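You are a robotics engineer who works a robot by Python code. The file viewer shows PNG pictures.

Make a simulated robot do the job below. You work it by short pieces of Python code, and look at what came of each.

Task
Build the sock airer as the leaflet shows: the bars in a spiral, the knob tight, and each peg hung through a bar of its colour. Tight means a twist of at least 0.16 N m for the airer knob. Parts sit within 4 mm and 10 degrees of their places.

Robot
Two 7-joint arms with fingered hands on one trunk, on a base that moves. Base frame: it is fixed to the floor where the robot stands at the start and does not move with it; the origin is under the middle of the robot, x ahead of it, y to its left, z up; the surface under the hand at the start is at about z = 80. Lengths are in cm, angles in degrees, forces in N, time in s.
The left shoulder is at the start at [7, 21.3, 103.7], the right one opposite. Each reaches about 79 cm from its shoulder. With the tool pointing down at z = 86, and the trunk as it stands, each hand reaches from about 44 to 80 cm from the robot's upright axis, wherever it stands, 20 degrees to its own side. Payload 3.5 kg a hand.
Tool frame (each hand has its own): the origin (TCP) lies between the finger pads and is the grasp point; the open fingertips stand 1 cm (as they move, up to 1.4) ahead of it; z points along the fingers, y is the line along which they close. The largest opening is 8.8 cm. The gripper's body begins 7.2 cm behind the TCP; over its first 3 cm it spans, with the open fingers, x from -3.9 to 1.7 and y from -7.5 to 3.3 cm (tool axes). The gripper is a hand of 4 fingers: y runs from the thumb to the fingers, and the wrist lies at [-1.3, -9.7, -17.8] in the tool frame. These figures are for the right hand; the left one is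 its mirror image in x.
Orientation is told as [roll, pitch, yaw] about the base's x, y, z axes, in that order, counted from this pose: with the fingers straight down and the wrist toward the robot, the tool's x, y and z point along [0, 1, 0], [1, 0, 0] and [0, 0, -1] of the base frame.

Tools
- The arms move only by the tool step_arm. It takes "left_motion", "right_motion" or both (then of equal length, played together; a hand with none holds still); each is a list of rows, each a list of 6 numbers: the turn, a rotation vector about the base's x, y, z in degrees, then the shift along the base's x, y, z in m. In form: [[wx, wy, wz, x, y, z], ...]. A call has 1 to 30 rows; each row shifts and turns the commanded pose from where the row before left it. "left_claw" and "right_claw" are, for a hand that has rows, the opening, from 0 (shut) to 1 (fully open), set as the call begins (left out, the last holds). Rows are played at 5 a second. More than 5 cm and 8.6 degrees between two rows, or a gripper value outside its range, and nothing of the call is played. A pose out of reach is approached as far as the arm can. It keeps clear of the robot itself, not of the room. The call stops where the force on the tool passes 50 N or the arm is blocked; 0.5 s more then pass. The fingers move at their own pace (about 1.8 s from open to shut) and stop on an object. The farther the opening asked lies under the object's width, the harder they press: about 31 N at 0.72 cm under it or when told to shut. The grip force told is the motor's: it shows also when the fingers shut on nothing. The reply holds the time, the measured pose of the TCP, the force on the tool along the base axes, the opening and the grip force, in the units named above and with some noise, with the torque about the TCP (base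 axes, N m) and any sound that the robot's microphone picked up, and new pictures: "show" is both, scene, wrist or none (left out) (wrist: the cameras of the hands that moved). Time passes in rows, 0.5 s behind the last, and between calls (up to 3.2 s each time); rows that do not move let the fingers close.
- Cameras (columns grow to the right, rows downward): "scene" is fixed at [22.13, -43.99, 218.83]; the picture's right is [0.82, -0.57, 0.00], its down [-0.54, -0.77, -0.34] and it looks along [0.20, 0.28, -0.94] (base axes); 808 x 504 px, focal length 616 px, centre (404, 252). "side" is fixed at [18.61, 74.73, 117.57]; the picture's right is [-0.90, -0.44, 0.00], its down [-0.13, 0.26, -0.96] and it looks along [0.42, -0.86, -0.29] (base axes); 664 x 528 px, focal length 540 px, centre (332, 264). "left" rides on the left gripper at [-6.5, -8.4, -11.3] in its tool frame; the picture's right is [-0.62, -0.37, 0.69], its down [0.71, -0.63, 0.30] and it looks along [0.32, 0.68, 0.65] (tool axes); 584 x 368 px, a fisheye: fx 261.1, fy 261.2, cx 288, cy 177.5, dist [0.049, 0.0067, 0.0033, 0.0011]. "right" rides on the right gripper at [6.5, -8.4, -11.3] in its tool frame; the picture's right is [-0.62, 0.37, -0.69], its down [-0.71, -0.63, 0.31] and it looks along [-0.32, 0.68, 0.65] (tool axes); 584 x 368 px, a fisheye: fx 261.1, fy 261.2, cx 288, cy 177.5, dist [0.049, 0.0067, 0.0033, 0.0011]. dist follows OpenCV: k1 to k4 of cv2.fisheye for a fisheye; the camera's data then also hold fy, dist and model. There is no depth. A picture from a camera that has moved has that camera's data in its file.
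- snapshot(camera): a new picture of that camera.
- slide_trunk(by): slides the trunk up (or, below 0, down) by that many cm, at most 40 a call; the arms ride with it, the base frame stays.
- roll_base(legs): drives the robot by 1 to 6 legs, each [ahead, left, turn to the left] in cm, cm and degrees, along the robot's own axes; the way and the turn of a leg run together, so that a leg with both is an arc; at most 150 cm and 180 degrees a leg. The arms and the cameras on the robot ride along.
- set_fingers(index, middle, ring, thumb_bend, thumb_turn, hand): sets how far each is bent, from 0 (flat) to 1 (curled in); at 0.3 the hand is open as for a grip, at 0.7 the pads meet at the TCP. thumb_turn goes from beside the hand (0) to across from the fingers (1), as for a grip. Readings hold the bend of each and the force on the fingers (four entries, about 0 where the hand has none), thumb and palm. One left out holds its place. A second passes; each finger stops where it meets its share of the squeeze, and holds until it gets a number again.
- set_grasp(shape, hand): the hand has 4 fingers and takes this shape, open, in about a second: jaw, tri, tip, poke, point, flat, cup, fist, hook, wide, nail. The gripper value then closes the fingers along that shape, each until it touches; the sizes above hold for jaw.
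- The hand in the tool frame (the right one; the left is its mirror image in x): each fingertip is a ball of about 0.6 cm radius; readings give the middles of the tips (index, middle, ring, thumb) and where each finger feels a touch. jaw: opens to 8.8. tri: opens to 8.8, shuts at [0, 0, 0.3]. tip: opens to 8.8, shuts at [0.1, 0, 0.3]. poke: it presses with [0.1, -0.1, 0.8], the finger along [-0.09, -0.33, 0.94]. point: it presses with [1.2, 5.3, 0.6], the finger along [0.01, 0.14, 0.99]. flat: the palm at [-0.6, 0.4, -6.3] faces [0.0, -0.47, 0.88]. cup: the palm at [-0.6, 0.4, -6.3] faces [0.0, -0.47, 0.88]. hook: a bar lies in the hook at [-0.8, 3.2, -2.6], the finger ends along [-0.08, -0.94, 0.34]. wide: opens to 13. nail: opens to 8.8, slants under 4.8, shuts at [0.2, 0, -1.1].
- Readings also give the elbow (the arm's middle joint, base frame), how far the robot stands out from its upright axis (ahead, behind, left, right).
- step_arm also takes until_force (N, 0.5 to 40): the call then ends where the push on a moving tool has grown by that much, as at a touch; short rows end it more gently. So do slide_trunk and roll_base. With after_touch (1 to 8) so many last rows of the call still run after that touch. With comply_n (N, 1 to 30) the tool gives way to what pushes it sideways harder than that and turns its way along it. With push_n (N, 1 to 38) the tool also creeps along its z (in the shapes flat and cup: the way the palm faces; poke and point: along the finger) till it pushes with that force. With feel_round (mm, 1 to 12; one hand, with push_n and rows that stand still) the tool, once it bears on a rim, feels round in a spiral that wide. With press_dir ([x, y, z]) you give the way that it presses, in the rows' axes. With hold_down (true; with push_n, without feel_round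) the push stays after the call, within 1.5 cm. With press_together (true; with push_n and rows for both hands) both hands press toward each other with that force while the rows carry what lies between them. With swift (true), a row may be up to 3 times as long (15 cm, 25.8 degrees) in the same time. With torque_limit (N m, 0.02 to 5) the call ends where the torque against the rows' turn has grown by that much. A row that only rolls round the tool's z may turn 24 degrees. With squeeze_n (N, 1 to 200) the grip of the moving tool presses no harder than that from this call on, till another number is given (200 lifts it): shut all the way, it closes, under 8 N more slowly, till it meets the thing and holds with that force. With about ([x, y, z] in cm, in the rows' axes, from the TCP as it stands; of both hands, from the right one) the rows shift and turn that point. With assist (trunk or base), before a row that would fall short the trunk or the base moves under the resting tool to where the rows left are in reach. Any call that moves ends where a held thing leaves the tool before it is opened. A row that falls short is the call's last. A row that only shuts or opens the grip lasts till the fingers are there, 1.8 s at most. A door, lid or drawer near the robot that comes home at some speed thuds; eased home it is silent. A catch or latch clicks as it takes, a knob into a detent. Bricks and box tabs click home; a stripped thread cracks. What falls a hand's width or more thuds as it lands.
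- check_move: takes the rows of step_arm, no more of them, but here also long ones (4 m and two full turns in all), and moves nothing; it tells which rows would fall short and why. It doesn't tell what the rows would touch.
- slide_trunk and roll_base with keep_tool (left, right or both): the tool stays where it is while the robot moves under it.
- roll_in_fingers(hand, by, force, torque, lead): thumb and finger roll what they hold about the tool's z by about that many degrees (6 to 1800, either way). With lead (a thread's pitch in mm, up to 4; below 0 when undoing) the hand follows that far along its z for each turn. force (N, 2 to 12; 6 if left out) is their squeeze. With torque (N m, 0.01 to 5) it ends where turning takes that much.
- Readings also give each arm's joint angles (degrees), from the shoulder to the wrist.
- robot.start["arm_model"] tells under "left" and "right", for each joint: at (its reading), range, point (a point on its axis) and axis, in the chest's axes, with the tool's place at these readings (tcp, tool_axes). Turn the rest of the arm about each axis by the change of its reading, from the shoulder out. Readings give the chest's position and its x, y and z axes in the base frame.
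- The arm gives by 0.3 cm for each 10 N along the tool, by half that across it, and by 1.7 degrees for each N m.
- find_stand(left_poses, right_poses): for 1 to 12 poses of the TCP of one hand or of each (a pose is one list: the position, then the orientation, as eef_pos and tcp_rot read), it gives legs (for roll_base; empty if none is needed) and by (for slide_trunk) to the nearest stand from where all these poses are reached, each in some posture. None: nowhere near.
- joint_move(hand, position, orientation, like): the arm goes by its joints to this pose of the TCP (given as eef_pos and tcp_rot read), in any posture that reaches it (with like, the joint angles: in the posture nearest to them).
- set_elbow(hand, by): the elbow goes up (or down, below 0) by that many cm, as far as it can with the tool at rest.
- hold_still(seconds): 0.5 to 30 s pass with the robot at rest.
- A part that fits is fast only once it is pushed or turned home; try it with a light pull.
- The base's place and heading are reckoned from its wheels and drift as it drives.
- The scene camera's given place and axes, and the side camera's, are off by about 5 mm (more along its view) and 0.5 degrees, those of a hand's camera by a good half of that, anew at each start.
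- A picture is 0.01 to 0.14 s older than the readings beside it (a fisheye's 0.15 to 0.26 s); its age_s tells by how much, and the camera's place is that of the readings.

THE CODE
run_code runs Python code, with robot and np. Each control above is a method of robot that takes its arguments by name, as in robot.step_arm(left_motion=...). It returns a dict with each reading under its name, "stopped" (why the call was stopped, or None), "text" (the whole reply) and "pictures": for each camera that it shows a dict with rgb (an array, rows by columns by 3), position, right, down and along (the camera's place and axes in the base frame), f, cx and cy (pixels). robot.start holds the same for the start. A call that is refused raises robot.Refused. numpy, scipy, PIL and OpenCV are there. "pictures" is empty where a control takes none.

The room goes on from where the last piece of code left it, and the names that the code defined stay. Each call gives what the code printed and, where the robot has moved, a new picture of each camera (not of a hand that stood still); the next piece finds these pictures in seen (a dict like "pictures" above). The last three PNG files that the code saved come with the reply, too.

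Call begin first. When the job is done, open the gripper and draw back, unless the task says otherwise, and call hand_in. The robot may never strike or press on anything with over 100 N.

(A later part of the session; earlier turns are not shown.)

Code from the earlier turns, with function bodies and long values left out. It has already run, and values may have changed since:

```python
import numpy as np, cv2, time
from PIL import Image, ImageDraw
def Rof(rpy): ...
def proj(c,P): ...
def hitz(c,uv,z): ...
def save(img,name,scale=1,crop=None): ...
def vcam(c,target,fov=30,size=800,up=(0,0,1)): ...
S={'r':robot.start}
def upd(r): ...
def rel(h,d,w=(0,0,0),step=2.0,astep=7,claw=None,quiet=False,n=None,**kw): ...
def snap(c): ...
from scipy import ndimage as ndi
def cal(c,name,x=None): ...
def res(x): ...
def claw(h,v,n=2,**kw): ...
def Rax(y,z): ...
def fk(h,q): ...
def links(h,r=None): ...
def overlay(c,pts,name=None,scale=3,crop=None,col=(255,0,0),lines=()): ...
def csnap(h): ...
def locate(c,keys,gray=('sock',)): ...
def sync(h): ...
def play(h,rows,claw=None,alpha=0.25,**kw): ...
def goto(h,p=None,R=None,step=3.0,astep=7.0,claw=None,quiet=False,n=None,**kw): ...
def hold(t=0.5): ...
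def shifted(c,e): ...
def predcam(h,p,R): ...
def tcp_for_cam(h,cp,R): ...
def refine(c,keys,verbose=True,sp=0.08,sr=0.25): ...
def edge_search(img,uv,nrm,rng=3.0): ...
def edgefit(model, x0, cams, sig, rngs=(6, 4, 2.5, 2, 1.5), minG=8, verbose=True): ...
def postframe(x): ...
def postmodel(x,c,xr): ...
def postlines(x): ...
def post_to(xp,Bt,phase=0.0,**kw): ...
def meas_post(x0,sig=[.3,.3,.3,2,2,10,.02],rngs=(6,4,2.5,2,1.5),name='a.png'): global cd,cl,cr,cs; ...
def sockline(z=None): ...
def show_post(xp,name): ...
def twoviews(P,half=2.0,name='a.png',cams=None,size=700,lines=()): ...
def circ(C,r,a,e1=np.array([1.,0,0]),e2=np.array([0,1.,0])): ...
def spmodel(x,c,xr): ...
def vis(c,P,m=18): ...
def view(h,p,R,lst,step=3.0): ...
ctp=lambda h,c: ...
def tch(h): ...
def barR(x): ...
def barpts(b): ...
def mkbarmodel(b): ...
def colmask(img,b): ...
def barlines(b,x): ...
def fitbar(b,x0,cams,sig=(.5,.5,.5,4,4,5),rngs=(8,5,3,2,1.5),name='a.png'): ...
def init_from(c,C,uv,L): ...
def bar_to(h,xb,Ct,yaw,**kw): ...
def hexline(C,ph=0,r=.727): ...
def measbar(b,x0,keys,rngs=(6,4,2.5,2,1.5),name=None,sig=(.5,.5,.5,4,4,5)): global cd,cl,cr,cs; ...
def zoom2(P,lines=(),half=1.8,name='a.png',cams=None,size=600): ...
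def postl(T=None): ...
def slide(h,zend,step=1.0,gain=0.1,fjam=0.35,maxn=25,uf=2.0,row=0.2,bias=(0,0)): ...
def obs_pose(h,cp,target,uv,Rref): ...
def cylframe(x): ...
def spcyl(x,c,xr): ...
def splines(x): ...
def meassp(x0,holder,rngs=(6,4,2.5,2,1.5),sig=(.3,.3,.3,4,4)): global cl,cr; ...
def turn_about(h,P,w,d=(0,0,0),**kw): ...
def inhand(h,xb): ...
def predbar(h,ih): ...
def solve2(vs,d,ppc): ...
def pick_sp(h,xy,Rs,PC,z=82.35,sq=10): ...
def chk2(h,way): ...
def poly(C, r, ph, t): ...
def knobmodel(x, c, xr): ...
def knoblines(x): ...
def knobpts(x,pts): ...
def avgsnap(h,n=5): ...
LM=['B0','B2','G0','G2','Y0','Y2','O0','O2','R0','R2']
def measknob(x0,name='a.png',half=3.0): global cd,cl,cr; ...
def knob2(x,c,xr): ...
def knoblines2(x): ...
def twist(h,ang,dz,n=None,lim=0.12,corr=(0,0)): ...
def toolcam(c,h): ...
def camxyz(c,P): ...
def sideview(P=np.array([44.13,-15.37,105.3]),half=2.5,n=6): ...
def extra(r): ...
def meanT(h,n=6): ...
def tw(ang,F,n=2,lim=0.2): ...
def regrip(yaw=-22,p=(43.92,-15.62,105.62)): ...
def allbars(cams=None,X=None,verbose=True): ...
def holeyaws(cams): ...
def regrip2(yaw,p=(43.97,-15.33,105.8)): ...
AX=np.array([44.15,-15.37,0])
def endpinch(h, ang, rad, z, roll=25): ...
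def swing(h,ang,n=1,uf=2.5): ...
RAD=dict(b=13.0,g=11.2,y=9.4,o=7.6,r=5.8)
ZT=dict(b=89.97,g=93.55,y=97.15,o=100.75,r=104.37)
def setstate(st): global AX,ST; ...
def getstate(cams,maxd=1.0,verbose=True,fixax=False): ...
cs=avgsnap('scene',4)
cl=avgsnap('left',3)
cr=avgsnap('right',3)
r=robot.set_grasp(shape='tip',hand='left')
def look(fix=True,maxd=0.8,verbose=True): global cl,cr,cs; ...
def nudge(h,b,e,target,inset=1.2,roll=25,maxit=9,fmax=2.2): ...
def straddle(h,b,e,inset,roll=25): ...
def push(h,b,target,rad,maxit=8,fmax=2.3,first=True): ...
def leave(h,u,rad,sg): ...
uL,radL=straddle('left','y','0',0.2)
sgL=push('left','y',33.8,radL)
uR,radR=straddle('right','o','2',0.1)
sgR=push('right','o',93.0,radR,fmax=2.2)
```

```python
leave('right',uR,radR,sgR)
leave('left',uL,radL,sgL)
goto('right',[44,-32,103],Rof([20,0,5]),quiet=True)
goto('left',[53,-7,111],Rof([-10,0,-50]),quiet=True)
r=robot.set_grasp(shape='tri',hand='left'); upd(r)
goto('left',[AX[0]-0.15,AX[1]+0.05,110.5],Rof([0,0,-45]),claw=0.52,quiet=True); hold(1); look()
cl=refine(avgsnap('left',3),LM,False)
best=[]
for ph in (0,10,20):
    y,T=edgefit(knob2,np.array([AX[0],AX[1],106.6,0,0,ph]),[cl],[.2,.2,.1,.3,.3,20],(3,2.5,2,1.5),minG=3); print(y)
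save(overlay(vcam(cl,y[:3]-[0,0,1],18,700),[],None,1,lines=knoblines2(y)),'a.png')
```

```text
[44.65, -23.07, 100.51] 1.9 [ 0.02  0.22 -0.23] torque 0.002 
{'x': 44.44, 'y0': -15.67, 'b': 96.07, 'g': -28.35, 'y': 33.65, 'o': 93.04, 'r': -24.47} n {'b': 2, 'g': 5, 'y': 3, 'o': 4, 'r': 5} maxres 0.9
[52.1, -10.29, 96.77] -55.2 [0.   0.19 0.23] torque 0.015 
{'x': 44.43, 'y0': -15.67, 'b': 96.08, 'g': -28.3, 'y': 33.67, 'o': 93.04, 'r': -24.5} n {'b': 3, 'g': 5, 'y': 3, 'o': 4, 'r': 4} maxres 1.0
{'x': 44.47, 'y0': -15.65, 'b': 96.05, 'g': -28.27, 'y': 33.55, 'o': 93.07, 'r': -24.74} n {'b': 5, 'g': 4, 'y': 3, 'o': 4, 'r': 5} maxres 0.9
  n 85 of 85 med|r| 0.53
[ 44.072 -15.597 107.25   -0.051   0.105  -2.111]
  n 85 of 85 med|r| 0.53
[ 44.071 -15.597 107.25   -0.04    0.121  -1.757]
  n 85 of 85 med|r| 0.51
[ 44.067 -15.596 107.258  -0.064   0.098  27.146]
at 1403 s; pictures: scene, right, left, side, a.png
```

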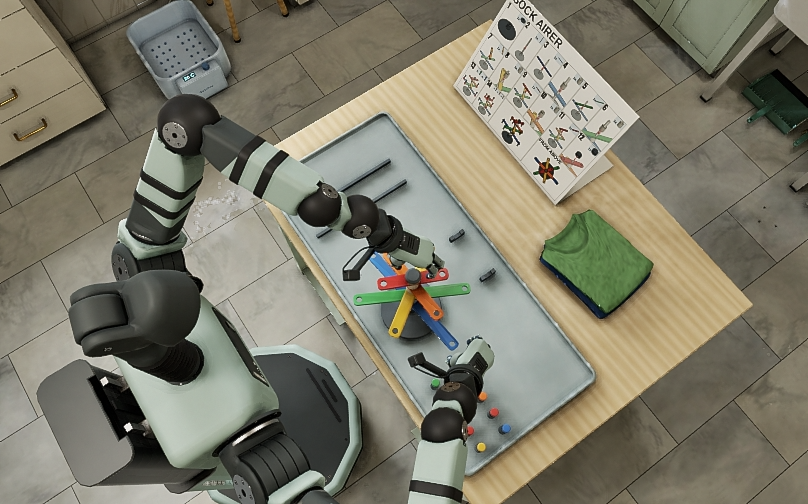

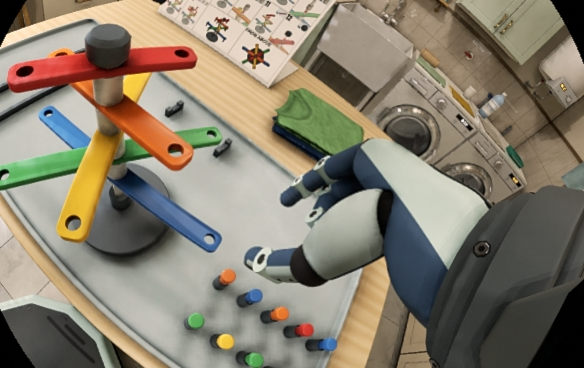

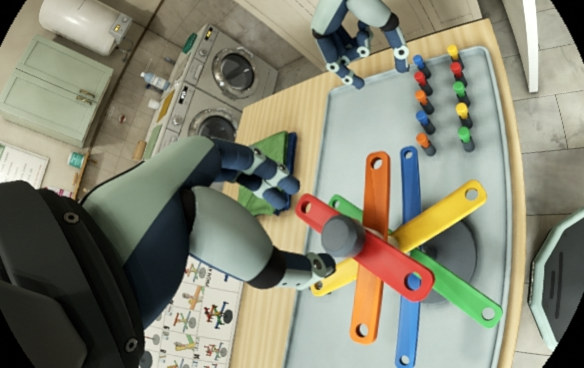

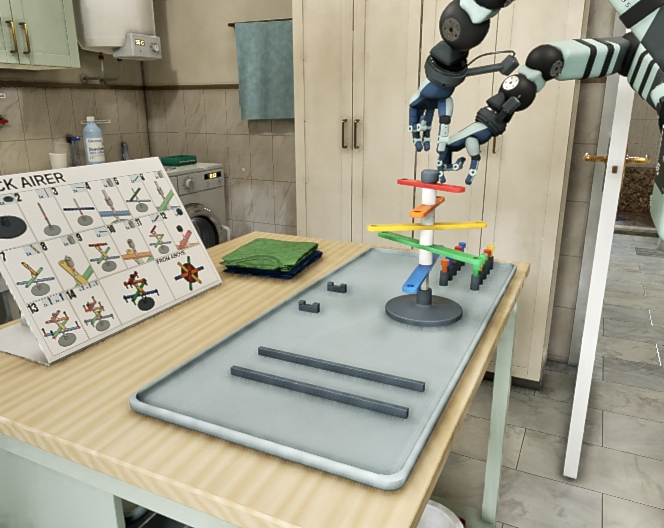

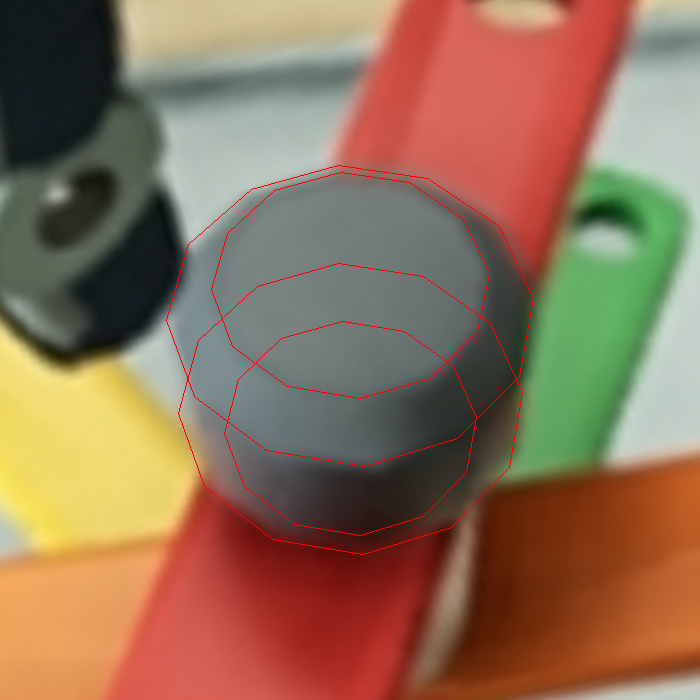

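```python
Pb,Rb=endpinch('right',ST['b']-180,11.5,89.55); ub=np.array([np.cos(np.radians(ST['b']-180)),np.sin(np.radians(ST['b']-180)),0])
goto('right',Pb+4*ub+[0,0,5],Rb,claw=0.46,quiet=True); goto('right',Pb+1*ub+[0,0,1.2],Rb,step=1,quiet=True)
r=goto('right',Pb,Rb,step=0.4,until_force=2.5); assert not r['stopped']
claw('right',0.0,n=3,squeeze_n=10); hold(.6); tch('right')
ff=S['r']['right_finger forces']
if min(ff[0],ff[4])<4: claw('right',0.46,n=3); raise SystemExit('bad pinch')
pk=np.array([44.37,-15.56,105.8]); Rk=Rof([0,0,-44])
goto('left',pk+[0,0,1.8],Rk,step=1.0,quiet=True); goto('left',pk,Rk,step=0.5,until_force=2.5); r=hold(.6)
e=pk-r['left_eef_pos']
if np.abs(e).max()>0.1: rel('left',e*0.7,n=1,quiet=True,alpha=0); r=hold(.6)
print(r['left_eef_pos'])
claw('left',0.0,n=3,squeeze_n=18); hold(1); tch('left'); print(meanT('left',3))
```

```text
right pos [45.94, -26.98, 89.7] rot [24.9, 0.1, 6.1] F [-0.3, 0.1, -0.2] T [-0.02, 0.0, 0.01] gap 3.99 gf 0.0 stop: None
  ff [9.8, 0.0, 0.0, 0.0, 9.5, 0.1] tips [[-0.02, 1.19, 0.29], [-0.71, -0.33, -4.81], [-2.16, -0.6, -5.33], [-0.08, -1.91, 0.27]] touch [[-0.01, 0.91, 0.3], None, None, [0.04, -1.55, 0.3]] meanF [0.26, 0.35, 0.05] T [-0.01, -0.02, -0.03]
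left pos [44.46, -15.54, 105.86] rot [0.2, 0.1, -43.9] F [0.4, 0.3, 0.9] T [-0.02, 0.02, -0.04] gap 4.55 gf 0.0 stop: None
[44.42, -15.53, 105.83]
  ff [9.7, 6.5, 0.0, 0.0, 17.4, 0.0] tips [[-0.81, 1.86, 0.35], [0.78, 1.69, 0.21], [2.14, -0.36, -5.48], [0.03, -1.83, 0.19]] touch [[-0.78, 1.37, 0.3], [0.63, 1.43, 0.18], None, [0.02, -1.5, 0.08]] meanF [0.02, 0.97, -0.08] T [-0.05, 0.0, 0.06]
(array([-0.05 ,  0.   ,  0.057]), array([-0.15 ,  1.38 , -0.017]), array([ 0.01 ,  0.59 , -0.063]))
at 1419 s; pictures: scene, right, left, side
```

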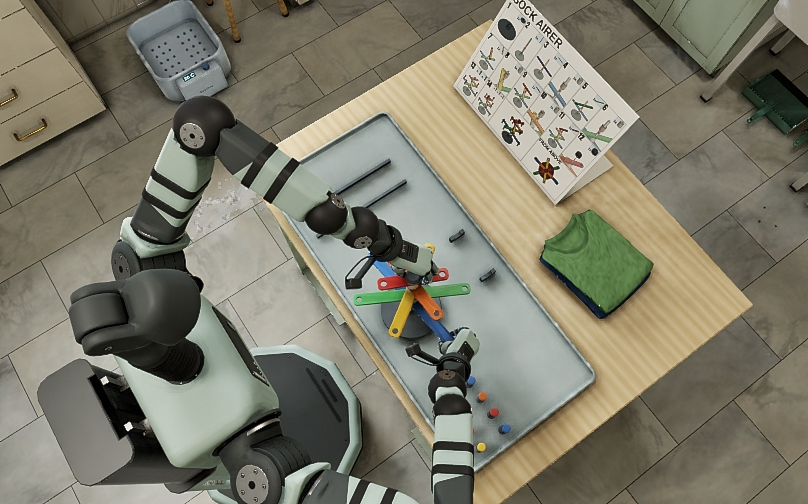

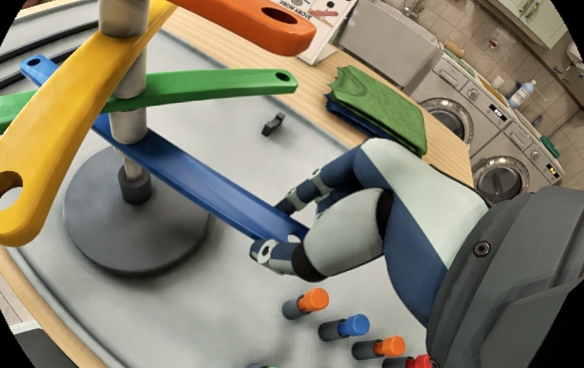

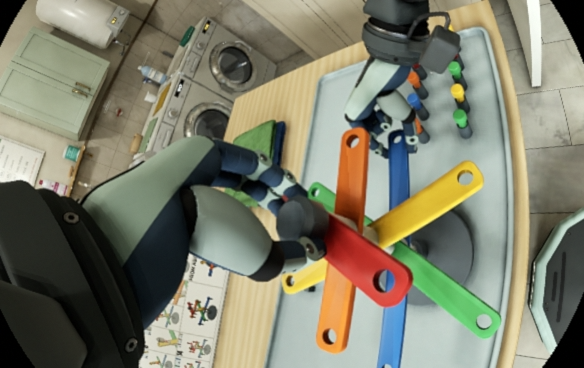

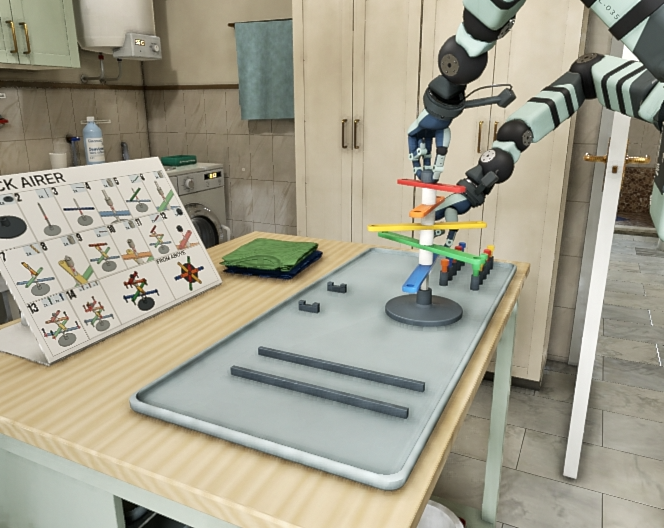

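```python
KOFF=np.array([0.1,-0.05,0]); F=np.array([0,1.2,0]); tot=0
for i in range(5):
    T,F,stp=tw(-2,F,n=1,lim=0.3); tot+=2; tp=S['r']['left_fingertips']; print('   ',tp[0],tp[1],tp[3],S['r']['left_finger forces'])
    if T[2]>0.19 or stp or abs(tp[3][0])>0.35: break
print(meanT('left',6))
T,F,stp=tw(tot*0.9,np.zeros(3),n=2,lim=0.6)
```

```text
[44.35, -15.5, 105.7] -45.8 T [-0.028 -0.03   0.067] F [1.53 1.22 0.02] right [-0.49  0.38  0.39] gf 17.8  
    [-0.71, 1.76, 0.27] [0.73, 1.7, 0.26] [0.03, -1.83, 0.19] [9.6, 8.8, 0.0, 0.0, 16.3, 0.1]
[44.34, -15.49, 105.7] -47.7 T [-0.03  -0.03   0.108] F [ 1.27  0.34 -0.34] right [-0.6   0.65  0.34] gf 18.1  
    [-0.52, 1.76, 0.29] [0.73, 1.7, 0.26] [0.03, -1.83, 0.19] [9.6, 9.2, 0.0, 0.1, 16.4, 0.0]
[44.37, -15.5, 105.71] -49.5 T [-0.073 -0.03   0.143] F [ 0.52  0.04 -2.79] right [-0.71  0.19  0.3 ] gf 17.8  
    [-0.7, 1.81, 0.23] [0.73, 1.7, 0.26] [0.13, -1.84, 0.21] [9.1, 8.8, 0.0, 0.1, 16.1, 0.0]
[44.37, -15.49, 105.7] -51.5 T [-0.05  -0.028  0.178] F [ 0.62 -0.25  0.03] right [-0.72  0.5   0.12] gf 18.1  
    [-0.7, 1.81, 0.23] [0.73, 1.7, 0.26] [0.13, -1.84, 0.21] [9.6, 8.5, 0.1, 0.1, 15.9, 0.0]
[44.4, -15.44, 105.7] -53.5 T [-0.078 -0.038  0.185] F [ 0.32 -1.64  0.01] right [-0.44  1.34  0.43] gf 18.0  
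    [-0.7, 1.81, 0.23] [0.73, 1.7, 0.26] [-0.03, -1.72, 0.15] [10.2, 8.3, 0.1, 0.0, 15.5, 0.0]
(array([-0.078, -0.042,  0.182]), array([ 0.193, -1.692, -0.075]), array([-0.663,  1.242,  0.575]))
[44.54, -15.56, 105.68] -45.0 T [-0.015 -0.012 -0.008] F [-2.01 -1.4  -0.02] right [-0.15  1.    0.66] gf 18.0
at 1438 s; pictures: scene, side
```

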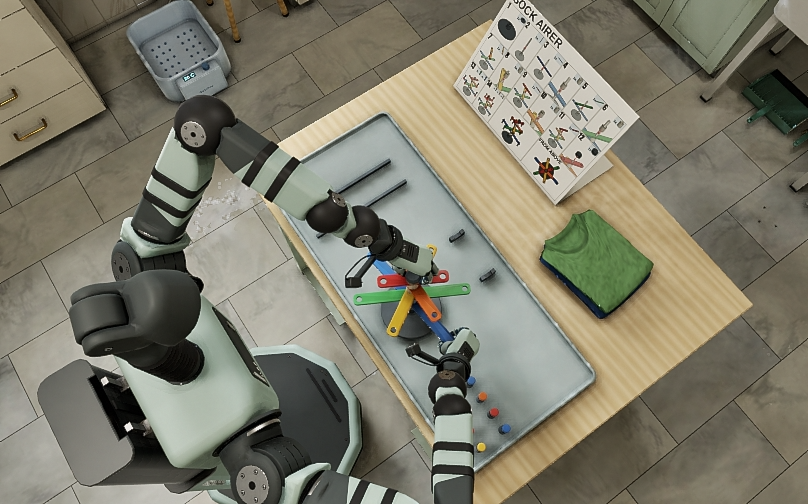

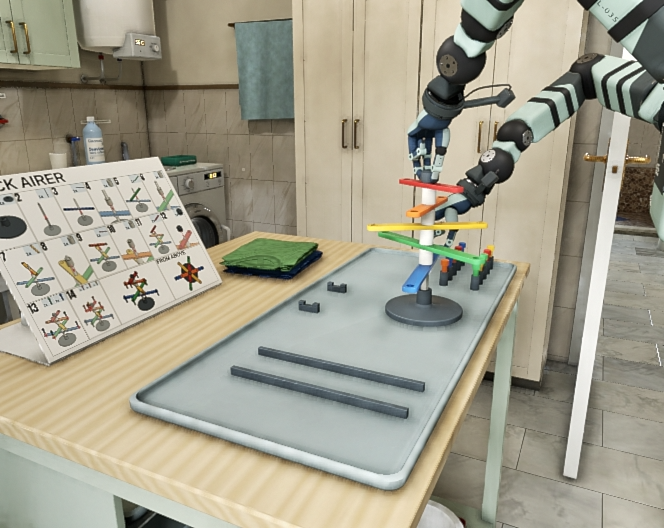

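```python
KOFF=np.array([0.22,-0.05,0])
claw('left',0.0,n=1,squeeze_n=22); hold(.5)
for i in range(10):
    T,F,stp=tw(-5,F,n=2,lim=0.32); tp=S['r']['left_fingertips']; print('   ',tp[0],tp[1],tp[3],S['r']['left_finger forces'])
    if T[2]>0.245 or stp or abs(tp[3][0])>0.35 or tp[1][1]-tp[0][1]>0.35: break
print(meanT('left',6)); look()
```

```text
[44.41, -15.58, 105.54] -49.7 T [-0.01  -0.008  0.042] F [2.14 0.93 0.16] right [-0.59  0.38  0.49] gf 22.5  
    [-0.65, 1.66, 0.3] [0.68, 1.61, 0.24] [0.06, -1.77, 0.12] [12.5, 9.4, 0.0, 0.1, 19.3, 0.0]
[44.45, -15.55, 105.56] -54.6 T [-0.015 -0.022  0.155] F [ 1.68  0.26 -0.28] right [-1.    0.48  0.78] gf 21.6  
    [-0.65, 1.66, 0.3] [0.73, 1.6, 0.28] [-0.1, -1.76, 0.23] [13.4, 10.4, 0.0, 0.1, 20.0, 0.0]
[44.44, -15.58, 105.54] -59.2 T [-0.05 -0.04  0.24] F [0.92 0.52 0.29] right [-0.56 -0.92  0.21] gf 21.6  
    [-0.65, 1.66, 0.3] [0.73, 1.6, 0.28] [-0.02, -1.85, 0.14] [12.1, 11.8, 0.0, 0.0, 20.9, 0.0]
[44.45, -15.53, 105.57] -64.5 T [-0.103 -0.07   0.245] F [-0.01 -0.68 -1.55] right [-1.01 -0.81 -0.09] gf 22.0  
    [-0.65, 1.66, 0.3] [0.73, 1.6, 0.28] [0.2, -1.78, 0.26] [12.2, 11.5, 0.0, 0.1, 20.5, 0.0]
[44.45, -15.56, 105.55] -69.6 T [-0.098 -0.035  0.268] F [ 0.09 -0.52 -1.56] right [-2.07  0.31  0.02] gf 21.5  
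    [-0.81, 1.72, 0.37] [0.73, 1.6, 0.28] [0.2, -1.78, 0.26] [11.2, 10.7, 0.1, 0.0, 20.1, 0.0]
(array([-0.043, -0.018,  0.232]), array([ 0.64 , -0.285, -1.088]), array([-2.053,  0.387,  0.193]))
{'x': 44.42, 'y0': -15.51, 'b': 95.92, 'g': -29.45, 'y': 29.77, 'o': 87.36, 'r': -31.33} n {'b': 2, 'g': 4, 'y': 1, 'o': 2, 'r': 1} maxres 0.4
at 1456 s; pictures: scene, left, side
```

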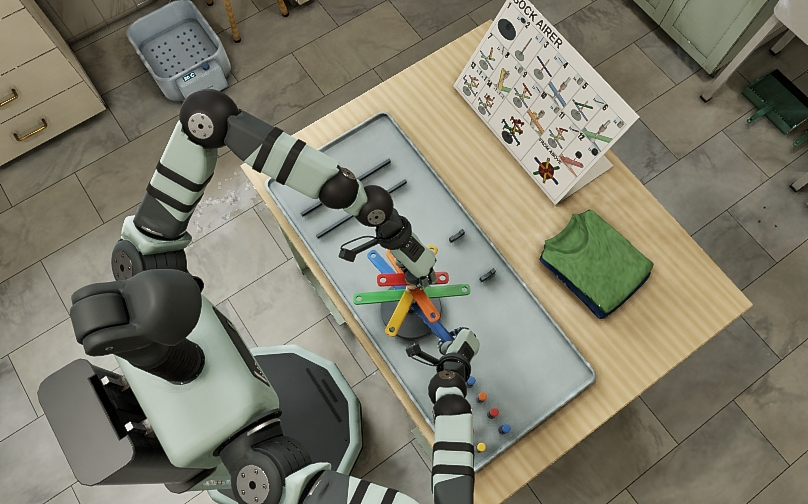

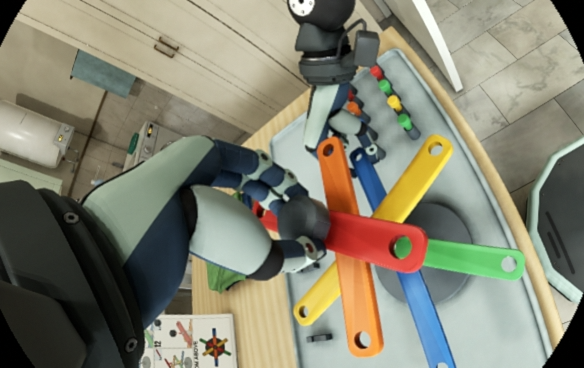

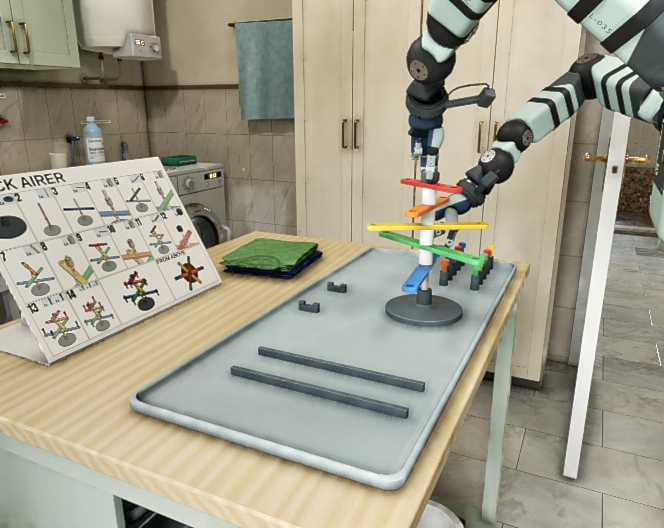

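```python
T,F,stp=tw(6,np.zeros(3),n=2,lim=0.6)
claw('left',0.54,n=4); hold(.5)
rel('left',[0,0,5],step=1.0,quiet=True)
goto('left',[51,-4,111],Rof([-10,0,-58]),quiet=True); hold(1); look(); tch('right')
for i in range(4):
    tq,stp=swing('right',-1.3,n=2,uf=3.0); look(); print('   ',S['r']['right_finger forces'])
    if stp or ST['b']<ST['y']+60+0.8 or min(S['r']['right_finger forces'][0],S['r']['right_finger forces'][4])<3: break
claw('right',0.46,n=4); hold(.5)
rel('right',1.0*ub+[0,0,1.2],step=0.6,quiet=True); rel('right',3*ub+[0,0,4],step=1.2,quiet=True); hold(1); look()
```

```text
[44.43, -15.55, 105.57] -64.2 T [-0.035  0.01  -0.008] F [-0.53 -0.68 -1.83] right [-1.24  0.09  0.29] gf 22.0  
{'x': 44.4, 'y0': -15.59, 'b': 95.94, 'g': -28.7, 'y': 30.1, 'o': 87.81, 'r': -31.29} n {'b': 3, 'g': 4, 'y': 2, 'o': 3, 'r': 2} maxres 1.2
  ff [9.1, 0.0, 0.1, 0.0, 9.9, 0.0] tips [[0.08, 1.22, 0.43], [-0.66, -0.22, -4.84], [-2.08, -0.35, -5.45], [0.03, -1.86, 0.32]] touch [[0.06, 0.83, 0.46], None, None, [0.01, -1.45, 0.33]] meanF [-0.97, -0.56, 0.13] T [0.0, -0.03, 0.0]
[45.72, -27.09, 89.84] 4.8 [ 2.42 -0.71  0.09] torque 0.271 
{'x': 44.38, 'y0': -15.6, 'b': 95.45, 'g': -29.3, 'y': 29.71, 'o': 87.39, 'r': -31.51} n {'b': 3, 'g': 3, 'y': 2, 'o': 3, 'r': 2} maxres 0.8
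    [10.9, 0.0, 0.1, 0.0, 8.5, 0.0]
[45.47, -27.11, 89.75] 3.5 [ 3.83 -0.57  0.27] torque 0.437 
{'x': 44.4, 'y0': -15.59, 'b': 94.99, 'g': -29.65, 'y': 29.51, 'o': 87.12, 'r': -31.53} n {'b': 3, 'g': 3, 'y': 2, 'o': 3, 'r': 2} maxres 0.7
    [11.0, 0.1, 0.0, 0.0, 7.3, 0.1]
[45.19, -27.16, 89.72] 2.2 [ 2.8  -0.74  0.69] torque 0.32 
{'x': 44.39, 'y0': -15.61, 'b': 93.42, 'g': -30.86, 'y': 28.72, 'o': 86.45, 'r': -31.68} n {'b': 3, 'g': 4, 'y': 2, 'o': 3, 'r': 2} maxres 0.7
    [10.4, 0.0, 0.0, 0.0, 7.6, 0.0]
[44.95, -27.17, 89.83] 0.9 [ 4.19 -0.24  0.1 ] torque 0.486 
{'x': 44.39, 'y0': -15.66, 'b': 92.68, 'g': -31.39, 'y': 28.32, 'o': 86.26, 'r': -31.71} n {'b': 3, 'g': 3, 'y': 2, 'o': 3, 'r': 2} maxres 0.5
    [11.3, 0.1, 0.2, 0.0, 7.4, 0.1]
{'x': 44.36, 'y0': -15.62, 'b': 93.26, 'g': -30.96, 'y': 28.61, 'o': 86.69, 'r': -31.5} n {'b': 5, 'g': 4, 'y': 3, 'o': 3, 'r': 2} maxres 0.6
at 1479 s; pictures: scene, right, left, side
```

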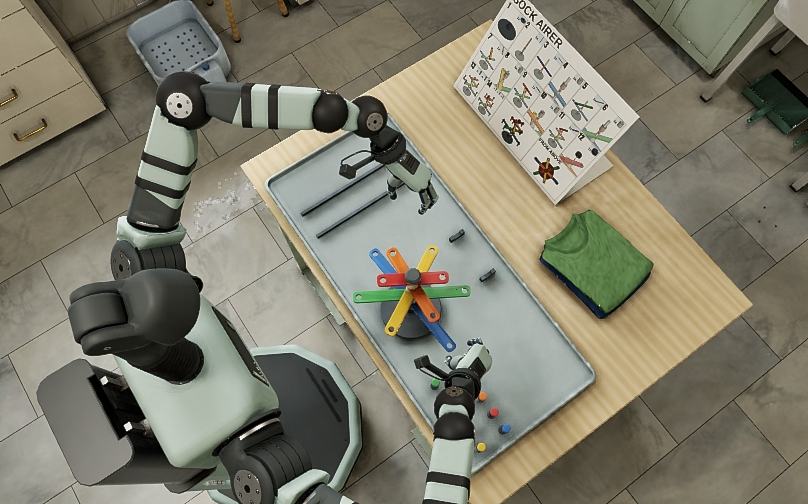

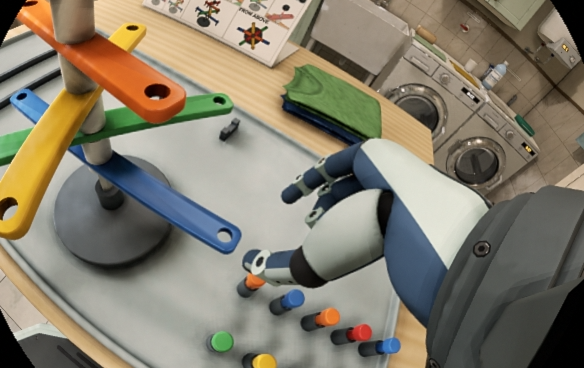

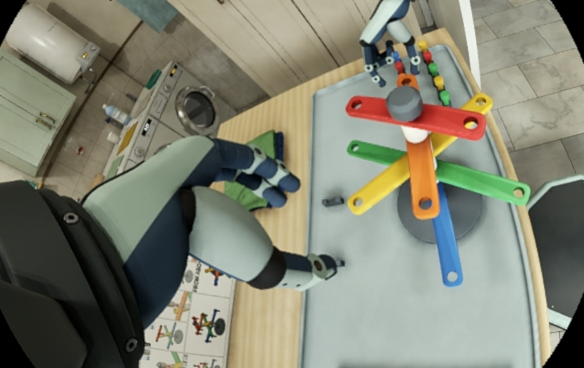

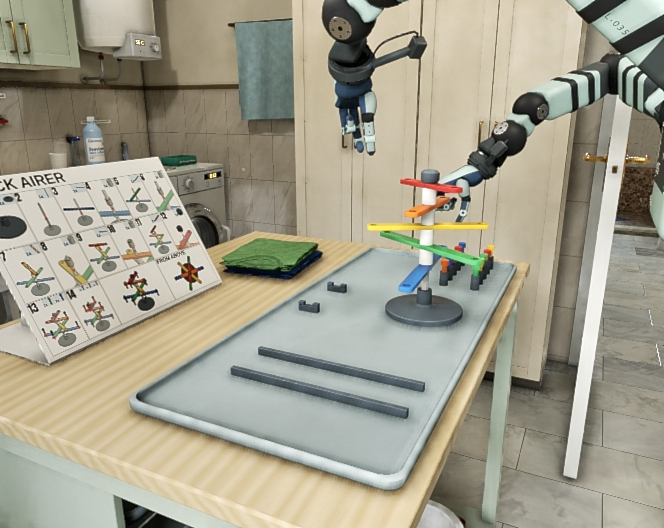

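```python
cr=refine(avgsnap('right',6),LM,False); cd=avgsnap('side',6)
P=np.array([AX[0],AX[1],86.2])
def hexlines(ph,z0=85.2,z1=87.6,r=0.69):
    L=[np.array([[AX[0]+r*np.cos(a),AX[1]+r*np.sin(a),z] for z in (z0,z1)]) for a in np.radians(ph+60*np.arange(6))]
    return L
v=vcam(cr,P,9,700); d=np.array(cr['position'])-P; print('azimuth',np.degrees(np.arctan2(d[1],d[0])),'px/cm',350/np.tan(np.radians(4.5))/np.linalg.norm(d))
g=v['rgb'].astype(float); g=np.clip((g-g.min())/(g.max()-g.min())*255*1.3,0,255).astype(np.uint8)
v2=vcam(cd,P,2.6,700); d=np.array(cd['position'])-P; print('azimuth',np.degrees(np.arctan2(d[1],d[0])),'px/cm',350/np.tan(np.radians(1.3))/np.linalg.norm(d))
save(np.hstack([g,v2['rgb']]),'a.png')
prof=v['rgb'][380:420].astype(float).mean((0,2)); print(np.round(prof[230:470:5]).astype(int))
```

```text
azimuth -118.23838398369408 px/cm 159.9451108402936
azimuth 105.90910305162588 px/cm 156.1118291679013
[ 48  46  43  43  48  59  73  87  98 103 104 103 102 102 101 101 101 101 100 100 100  99  98  96  94  91  88  86  84  83  83  84  84  82  80  76  71  66  60  55  51  47
  45  45  45  47  50  53]
at 1479 s; pictures: a.png
```

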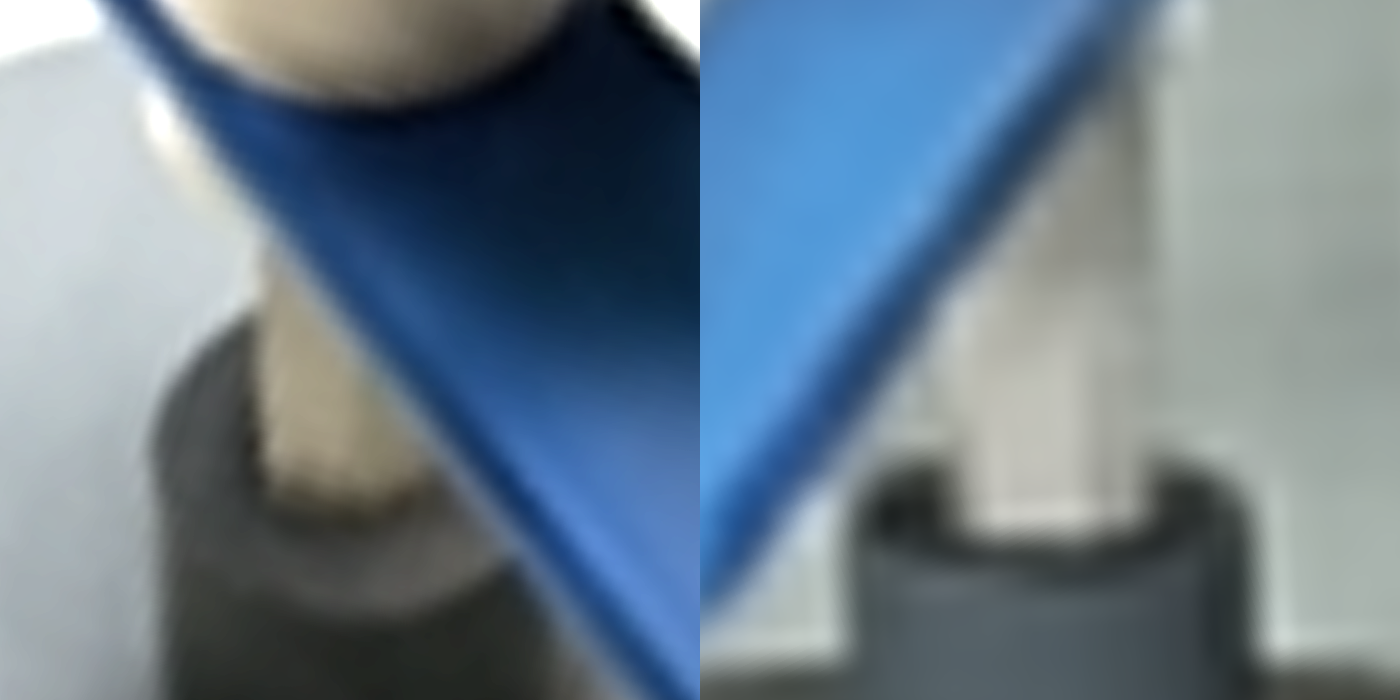

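```python
goto('right',[45,-33,102],Rof([22,0,0]),quiet=True)
uR,radR=straddle('right','o','2',0.1)
sgR=push('right','o',92.2,radR,fmax=2.0)
leave('right',uR,radR,sgR)
goto('right',[44,-32,103],Rof([20,0,5]),quiet=True)
if ST['y']<31.2:
    goto('left',[56,-5,106],Rof([-20,0,-58]),quiet=True)
    r=robot.set_grasp(shape='tip',hand='left'); upd(r); claw('left',0.42,n=6)
    uL,radL=straddle('left','y','0',0.2)
    sgL=push('left','y',32.4,radL,fmax=2.0)
    leave('left',uL,radL,sgL)
```

```text
every row is in reach
right pos [44.22, -23.13, 100.32] rot [24.7, 0.0, -3.2] F [0.7, -0.6, -0.2] T [0.03, 0.01, -0.01] gap 3.76 gf 0.0 stop: None
[44.79, -23.21, 100.48] 1.9 [-0.01 -0.18  0.16] torque -0.002 
{'x': 44.39, 'y0': -15.63, 'b': 93.59, 'g': -30.37, 'y': 29.45, 'o': 88.03, 'r': -30.26} n {'b': 3, 'g': 4, 'y': 2, 'o': 3, 'r': 3} maxres 1.0
[45.13, -23.17, 100.42] 3.5 [-0.16  0.12  0.11] torque -0.011 
{'x': 44.42, 'y0': -15.58, 'b': 93.77, 'g': -30.02, 'y': 29.98, 'o': 89.67, 'r': -28.34} n {'b': 3, 'g': 4, 'y': 2, 'o': 4, 'r': 4} maxres 1.1
[45.15, -23.02, 100.42] 4.9 [-0.38  0.21 -0.24] torque -0.027 
{'x': 44.34, 'y0': -15.55, 'b': 93.77, 'g': -30.0, 'y': 30.01, 'o': 90.48, 'r': -27.52} n {'b': 3, 'g': 4, 'y': 2, 'o': 4, 'r': 4} maxres 1.1
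[45.41, -23.04, 100.44] 6.3 [-0.16 -0.11  0.28] torque -0.013 
{'x': 44.41, 'y0': -15.6, 'b': 93.85, 'g': -29.95, 'y': 30.06, 'o': 91.89, 'r': -26.29} n {'b': 3, 'g': 4, 'y': 2, 'o': 3, 'r': 5} maxres 1.2
[44.49, -23.1, 100.56] 1.0 [-0.05 -0.14  0.18] torque -0.004 
{'x': 44.38, 'y0': -15.6, 'b': 93.83, 'g': -29.88, 'y': 29.97, 'o': 91.87, 'r': -26.33} n {'b': 3, 'g': 5, 'y': 3, 'o': 5, 'r': 5} maxres 0.9
every row is in reach
left pos [52.52, -10.93, 96.82] rot [-25.0, 0.2, -60.1] F [-0.5, 0.5, 0.5] T [0.03, -0.01, -0.03] gap 3.74 gf 0.1 stop: None
[52.23, -10.24, 96.74] -55.2 [-0.22  0.28 -0.13] torque 0.034 
{'x': 44.42, 'y0': -15.63, 'b': 93.77, 'g': -29.75, 'y': 30.07, 'o': 91.98, 'r': -26.54} n {'b': 4, 'g': 3, 'y': 3, 'o': 3, 'r': 4} maxres 0.8
[52.01, -10.11, 96.92] -54.2 [ 0.   -0.01  0.09] torque -0.001 
{'x': 44.42, 'y0': -15.63, 'b': 93.81, 'g': -28.72, 'y': 31.24, 'o': 91.98, 'r': -26.53} n {'b': 3, 'g': 4, 'y': 3, 'o': 3, 'r': 4} maxres 0.7
[52.08, -10.12, 96.83] -53.2 [ 0.11 -0.04  0.01] torque -0.009 
{'x': 44.43, 'y0': -15.64, 'b': 93.81, 'g': -28.31, 'y': 31.67, 'o': 91.99, 'r': -26.55} n {'b': 4, 'g': 4, 'y': 3, 'o': 3, 'r': 5} maxres 0.8
[51.98, -9.94, 96.8] -52.6 [0.11 0.23 0.03] torque 0.011 
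{'x': 44.46, 'y0': -15.62, 'b': 93.88, 'g': -27.43, 'y': 32.56, 'o': 92.0, 'r': -26.52} n {'b': 3, 'g': 4, 'y': 3, 'o': 3, 'r': 4} maxres 1.0
[52.37, -10.57, 96.8] -56.9 [ 0.04  0.12 -0.35] torque 0.008 
{'x': 44.44, 'y0': -15.62, 'b': 93.89, 'g': -27.61, 'y': 32.56, 'o': 92.04, 'r': -26.43} n {'b': 4, 'g': 4, 'y': 3, 'o': 3, 'r': 5} maxres 0.8
at 1518 s; pictures: scene, right, left, side
```

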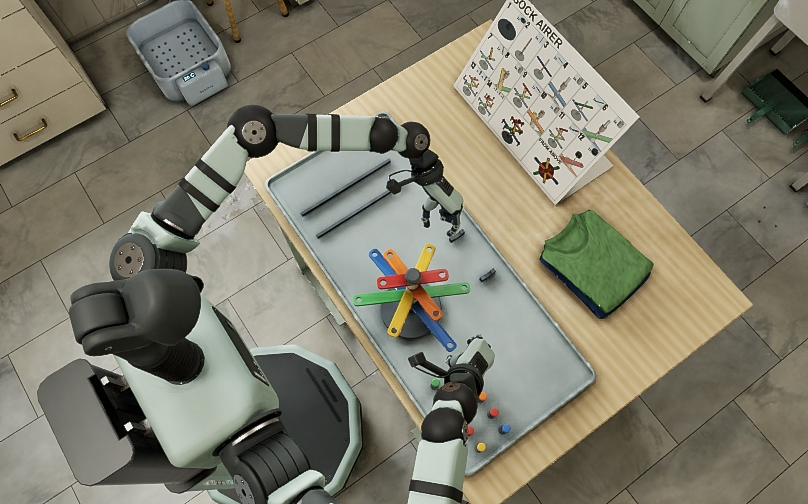

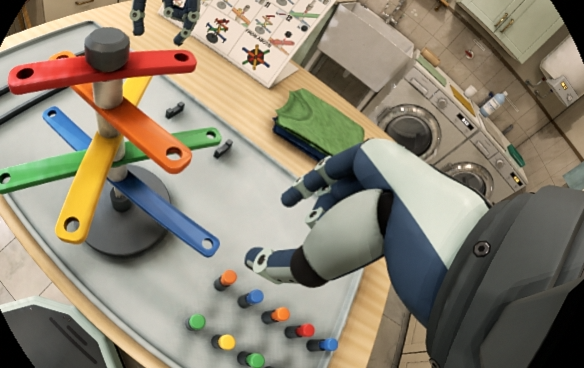

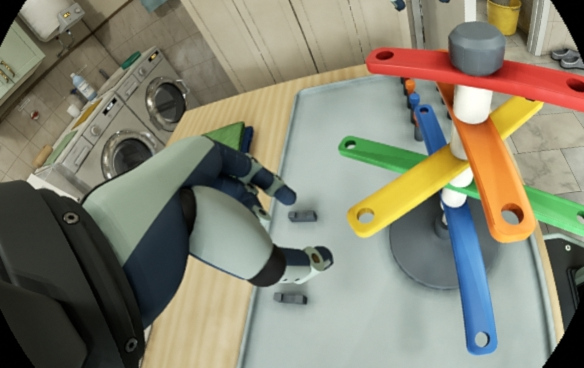

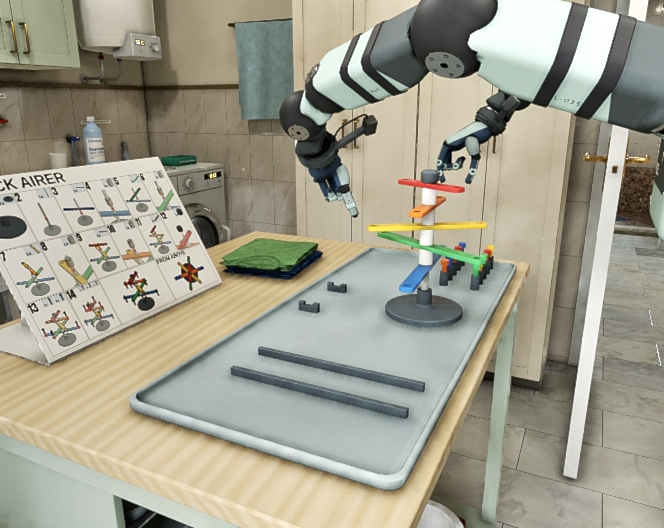

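```python
VP=[]
view('right',[48,-40,96],Rof([20,0,0]),VP)
view('right',[47,-48,95],Rof([10,0,0]),VP)
view('right',[47,-44,95],Rof([15,0,60]),VP)
view('right',[50,-47,93],Rof([15,-25,75]),VP)
VP=[refine(c,LM) for c in VP]
save(np.vstack([np.hstack([c['rgb'] for c in VP[:2]]),np.hstack([c['rgb'] for c in VP[2:]])]),'a.png')
save(np.hstack([vcam(c,np.array([38.8,-32.7,83.5]),np.degrees(8/np.linalg.norm(c['position']-[38.8,-32.7,83.5])),400)['rgb'] for c in VP]),'b.png')
```

```text
refine ['B2', 'G0', 'O2'] [ 0.021 -0.031  0.018 -0.012  0.286 -0.055] maxres 0.8
refine ['B2'] [ 0.017 -0.016  0.015  0.021  0.092  0.07 ] maxres 0.1
refine ['B2'] [ 0.034  0.028  0.015 -0.17   0.196  0.018] maxres 0.2
no landmarks
at 1529 s; pictures: scene, right, side, a.png, b.png
```

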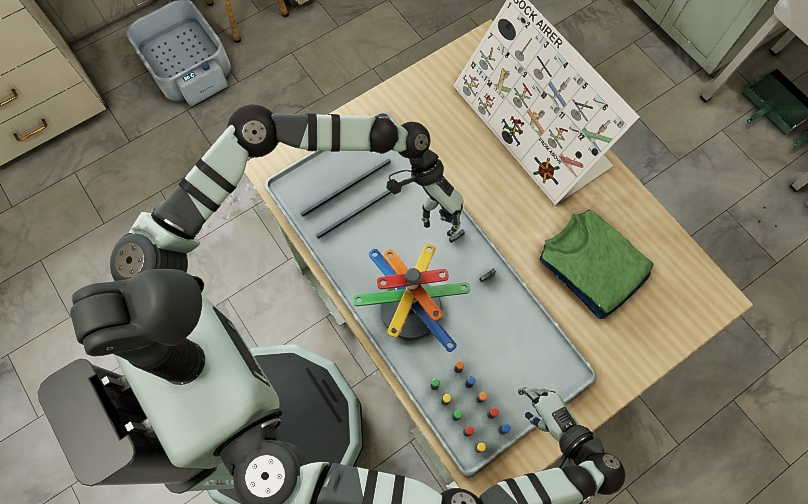

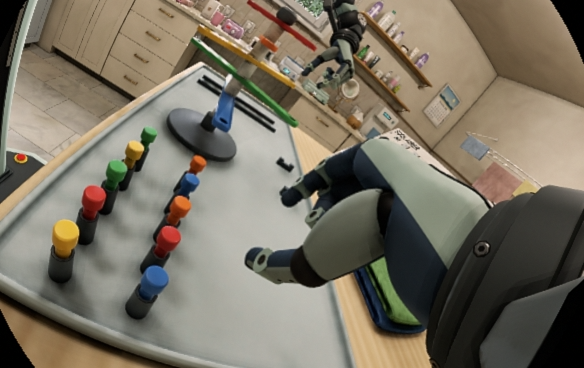

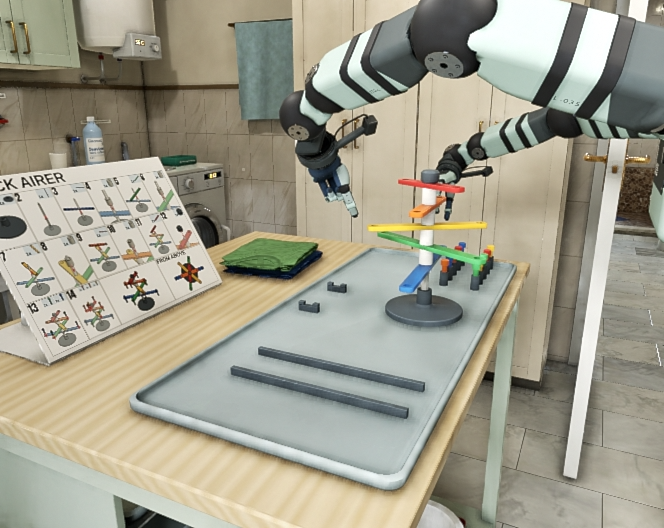

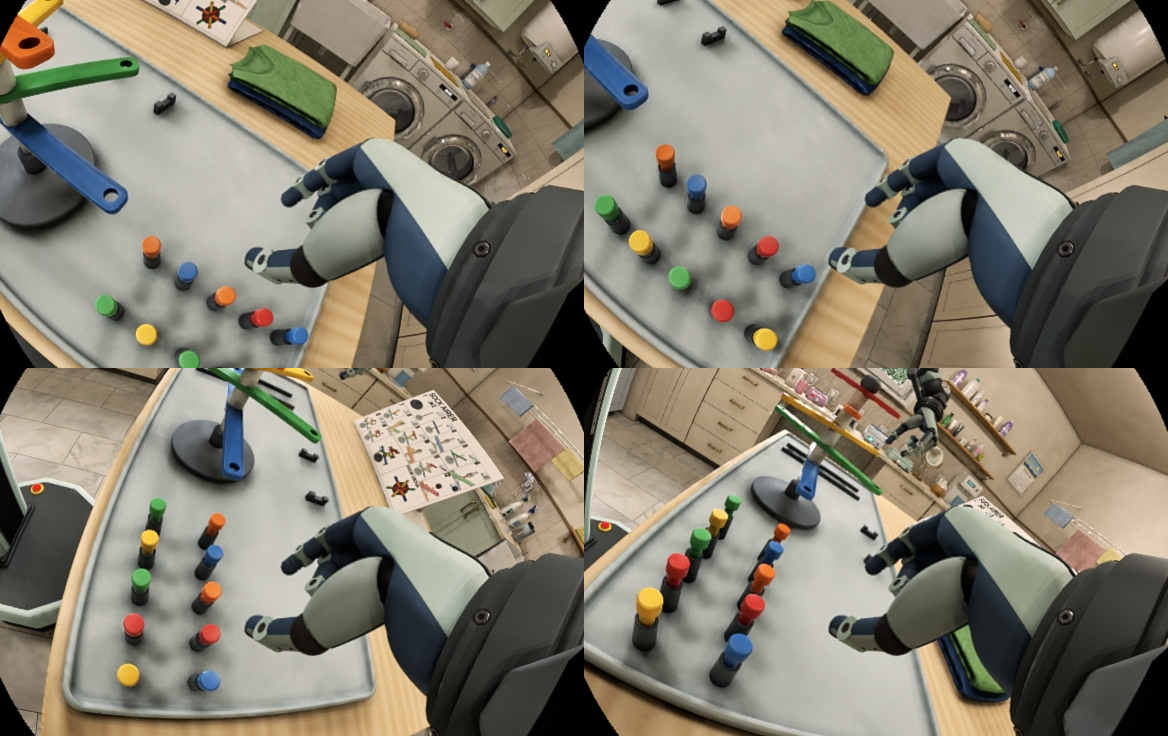

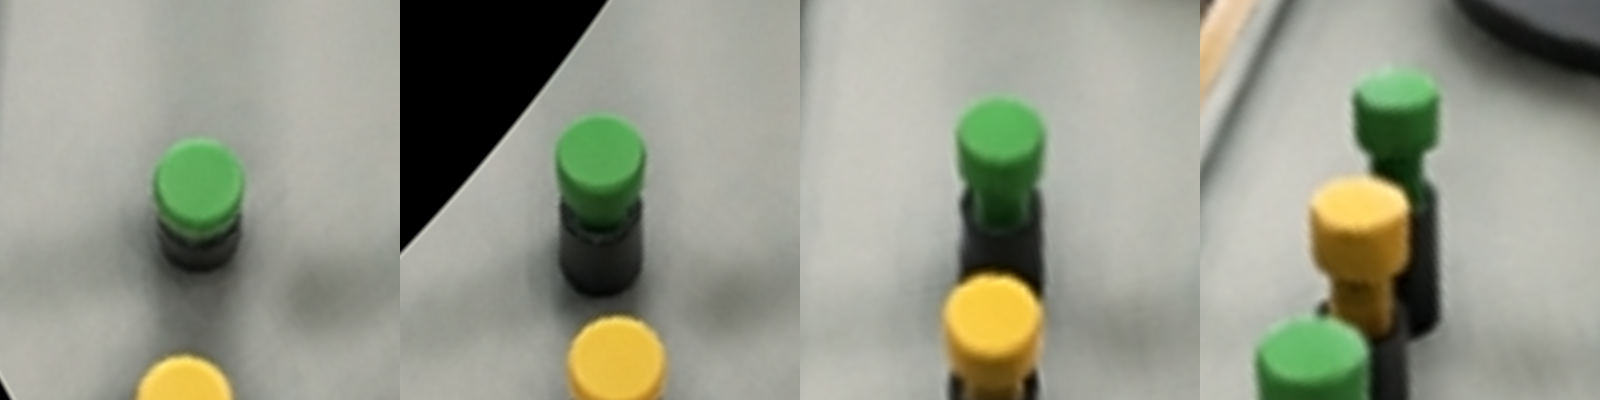

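```python
def pegmodel(x,c,xr):
    v=np.array(c['position'])-xr[:3]; az=np.arctan2(v[1],v[0]); el=np.degrees(np.arctan2(v[2],np.hypot(v[0],v[1])))
    P=[];Q=[]
    def add(C,r,a): P.append(circ(C,r,a)); Q.append(circ(C,r,a+.05))
    add(x[:3],x[3],az+np.pi+np.linspace(-1.5,1.5,12))
    if el>84: add(x[:3],x[3],az+np.linspace(-1.3,1.3,10))
    else:
        add([x[0],x[1],x[2]-x[4]],x[3],az+np.r_[np.linspace(-1.5,-0.8,4),np.linspace(.8,1.5,4)])
    return np.vstack(P),np.vstack(Q)
PEG={}
ys=[-32.7,-36.8,-40.9,-45,-49]
for row,xx,cols in ((0,45.3,'oborb'),(1,38.8,'gygry')):
    for i,cc in enumerate(cols):
        x0=np.array([xx,ys[i],85.7,0.8,1.3]); pts=[]
        # colour blob centres for a first guess
        obs=[]
        for c in VP[:3]:
            m=colmask(c['rgb'],cc); lab,n=ndi.label(m); uv=proj(c,x0[:3]-[0,0,.6])
            if n==0 or not(10<uv[0]<574 and 10<uv[1]<358): continue
            cen=np.array(ndi.center_of_mass(m,lab,range(1,n+1)))[:,::-1]; sz=ndi.sum(m,lab,range(1,n+1)); dd=np.linalg.norm(cen-uv,axis=1)+1e3*(sz<80)
            if dd.min()<18: pts.append(hitz(c,cen[dd.argmin()],85.0))
        if pts: x0[:2]=np.mean(pts,0)[:2]
        x,T=edgefit(pegmodel,x0,VP,[.5,.5,.4,.1,.3],(4,3,2,1.5),verbose=False); PEG[(row,i)]=(cc,x); print(row,i,cc,x.round(2))
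a=np.linspace(0,2*np.pi,24)
lines=sum([[circ(x[:3],x[3],a),circ(x[:3]-[0,0,x[4]],x[3],a)] for _,x in PEG.values()],[])
save(np.hstack([overlay(vcam(c,np.array([42,-42,84.]),55,750),[],None,1,lines=lines) for c in (VP[1],VP[3])]),'a.png')
c=avgsnap('side',6); P=np.array([45.3,-32.7,83.5]); v=vcam(c,P,4,700)
im=Image.fromarray(v['rgb']); d=ImageDraw.Draw(im); x=PEG[(0,0)][1]
for z in np.arange(80.5,86.6,0.5):
    u=proj(v,np.array([x[0],x[1],z])); d.line([u[0]-130,u[1],u[0]-90,u[1]],fill=(255,0,0)); d.text((u[0]-160,u[1]-5),str(z),fill=(255,0,0))
save(np.array(im),'b.png')
```

```text
0 0 o [ 45.24 -32.92  86.17   0.8    1.04]
0 1 b [ 45.25 -36.89  86.13   0.82   2.22]
0 2 o [ 45.27 -40.83  86.1    0.83   1.02]
0 3 r [ 45.29 -44.83  86.12   0.81   1.39]
0 4 b [ 45.32 -48.83  86.08   0.82   1.07]
1 0 g [ 38.79 -32.96  86.03   0.83   0.84]
1 1 y [ 38.8  -36.86  86.13   0.82   1.07]
1 2 g [ 38.81 -40.77  86.06   0.77   1.19]
1 3 r [ 38.82 -44.82  86.     0.84   0.95]
1 4 y [ 38.83 -48.81  86.06   0.82   1.11]
at 1529 s; pictures: a.png, b.png
```

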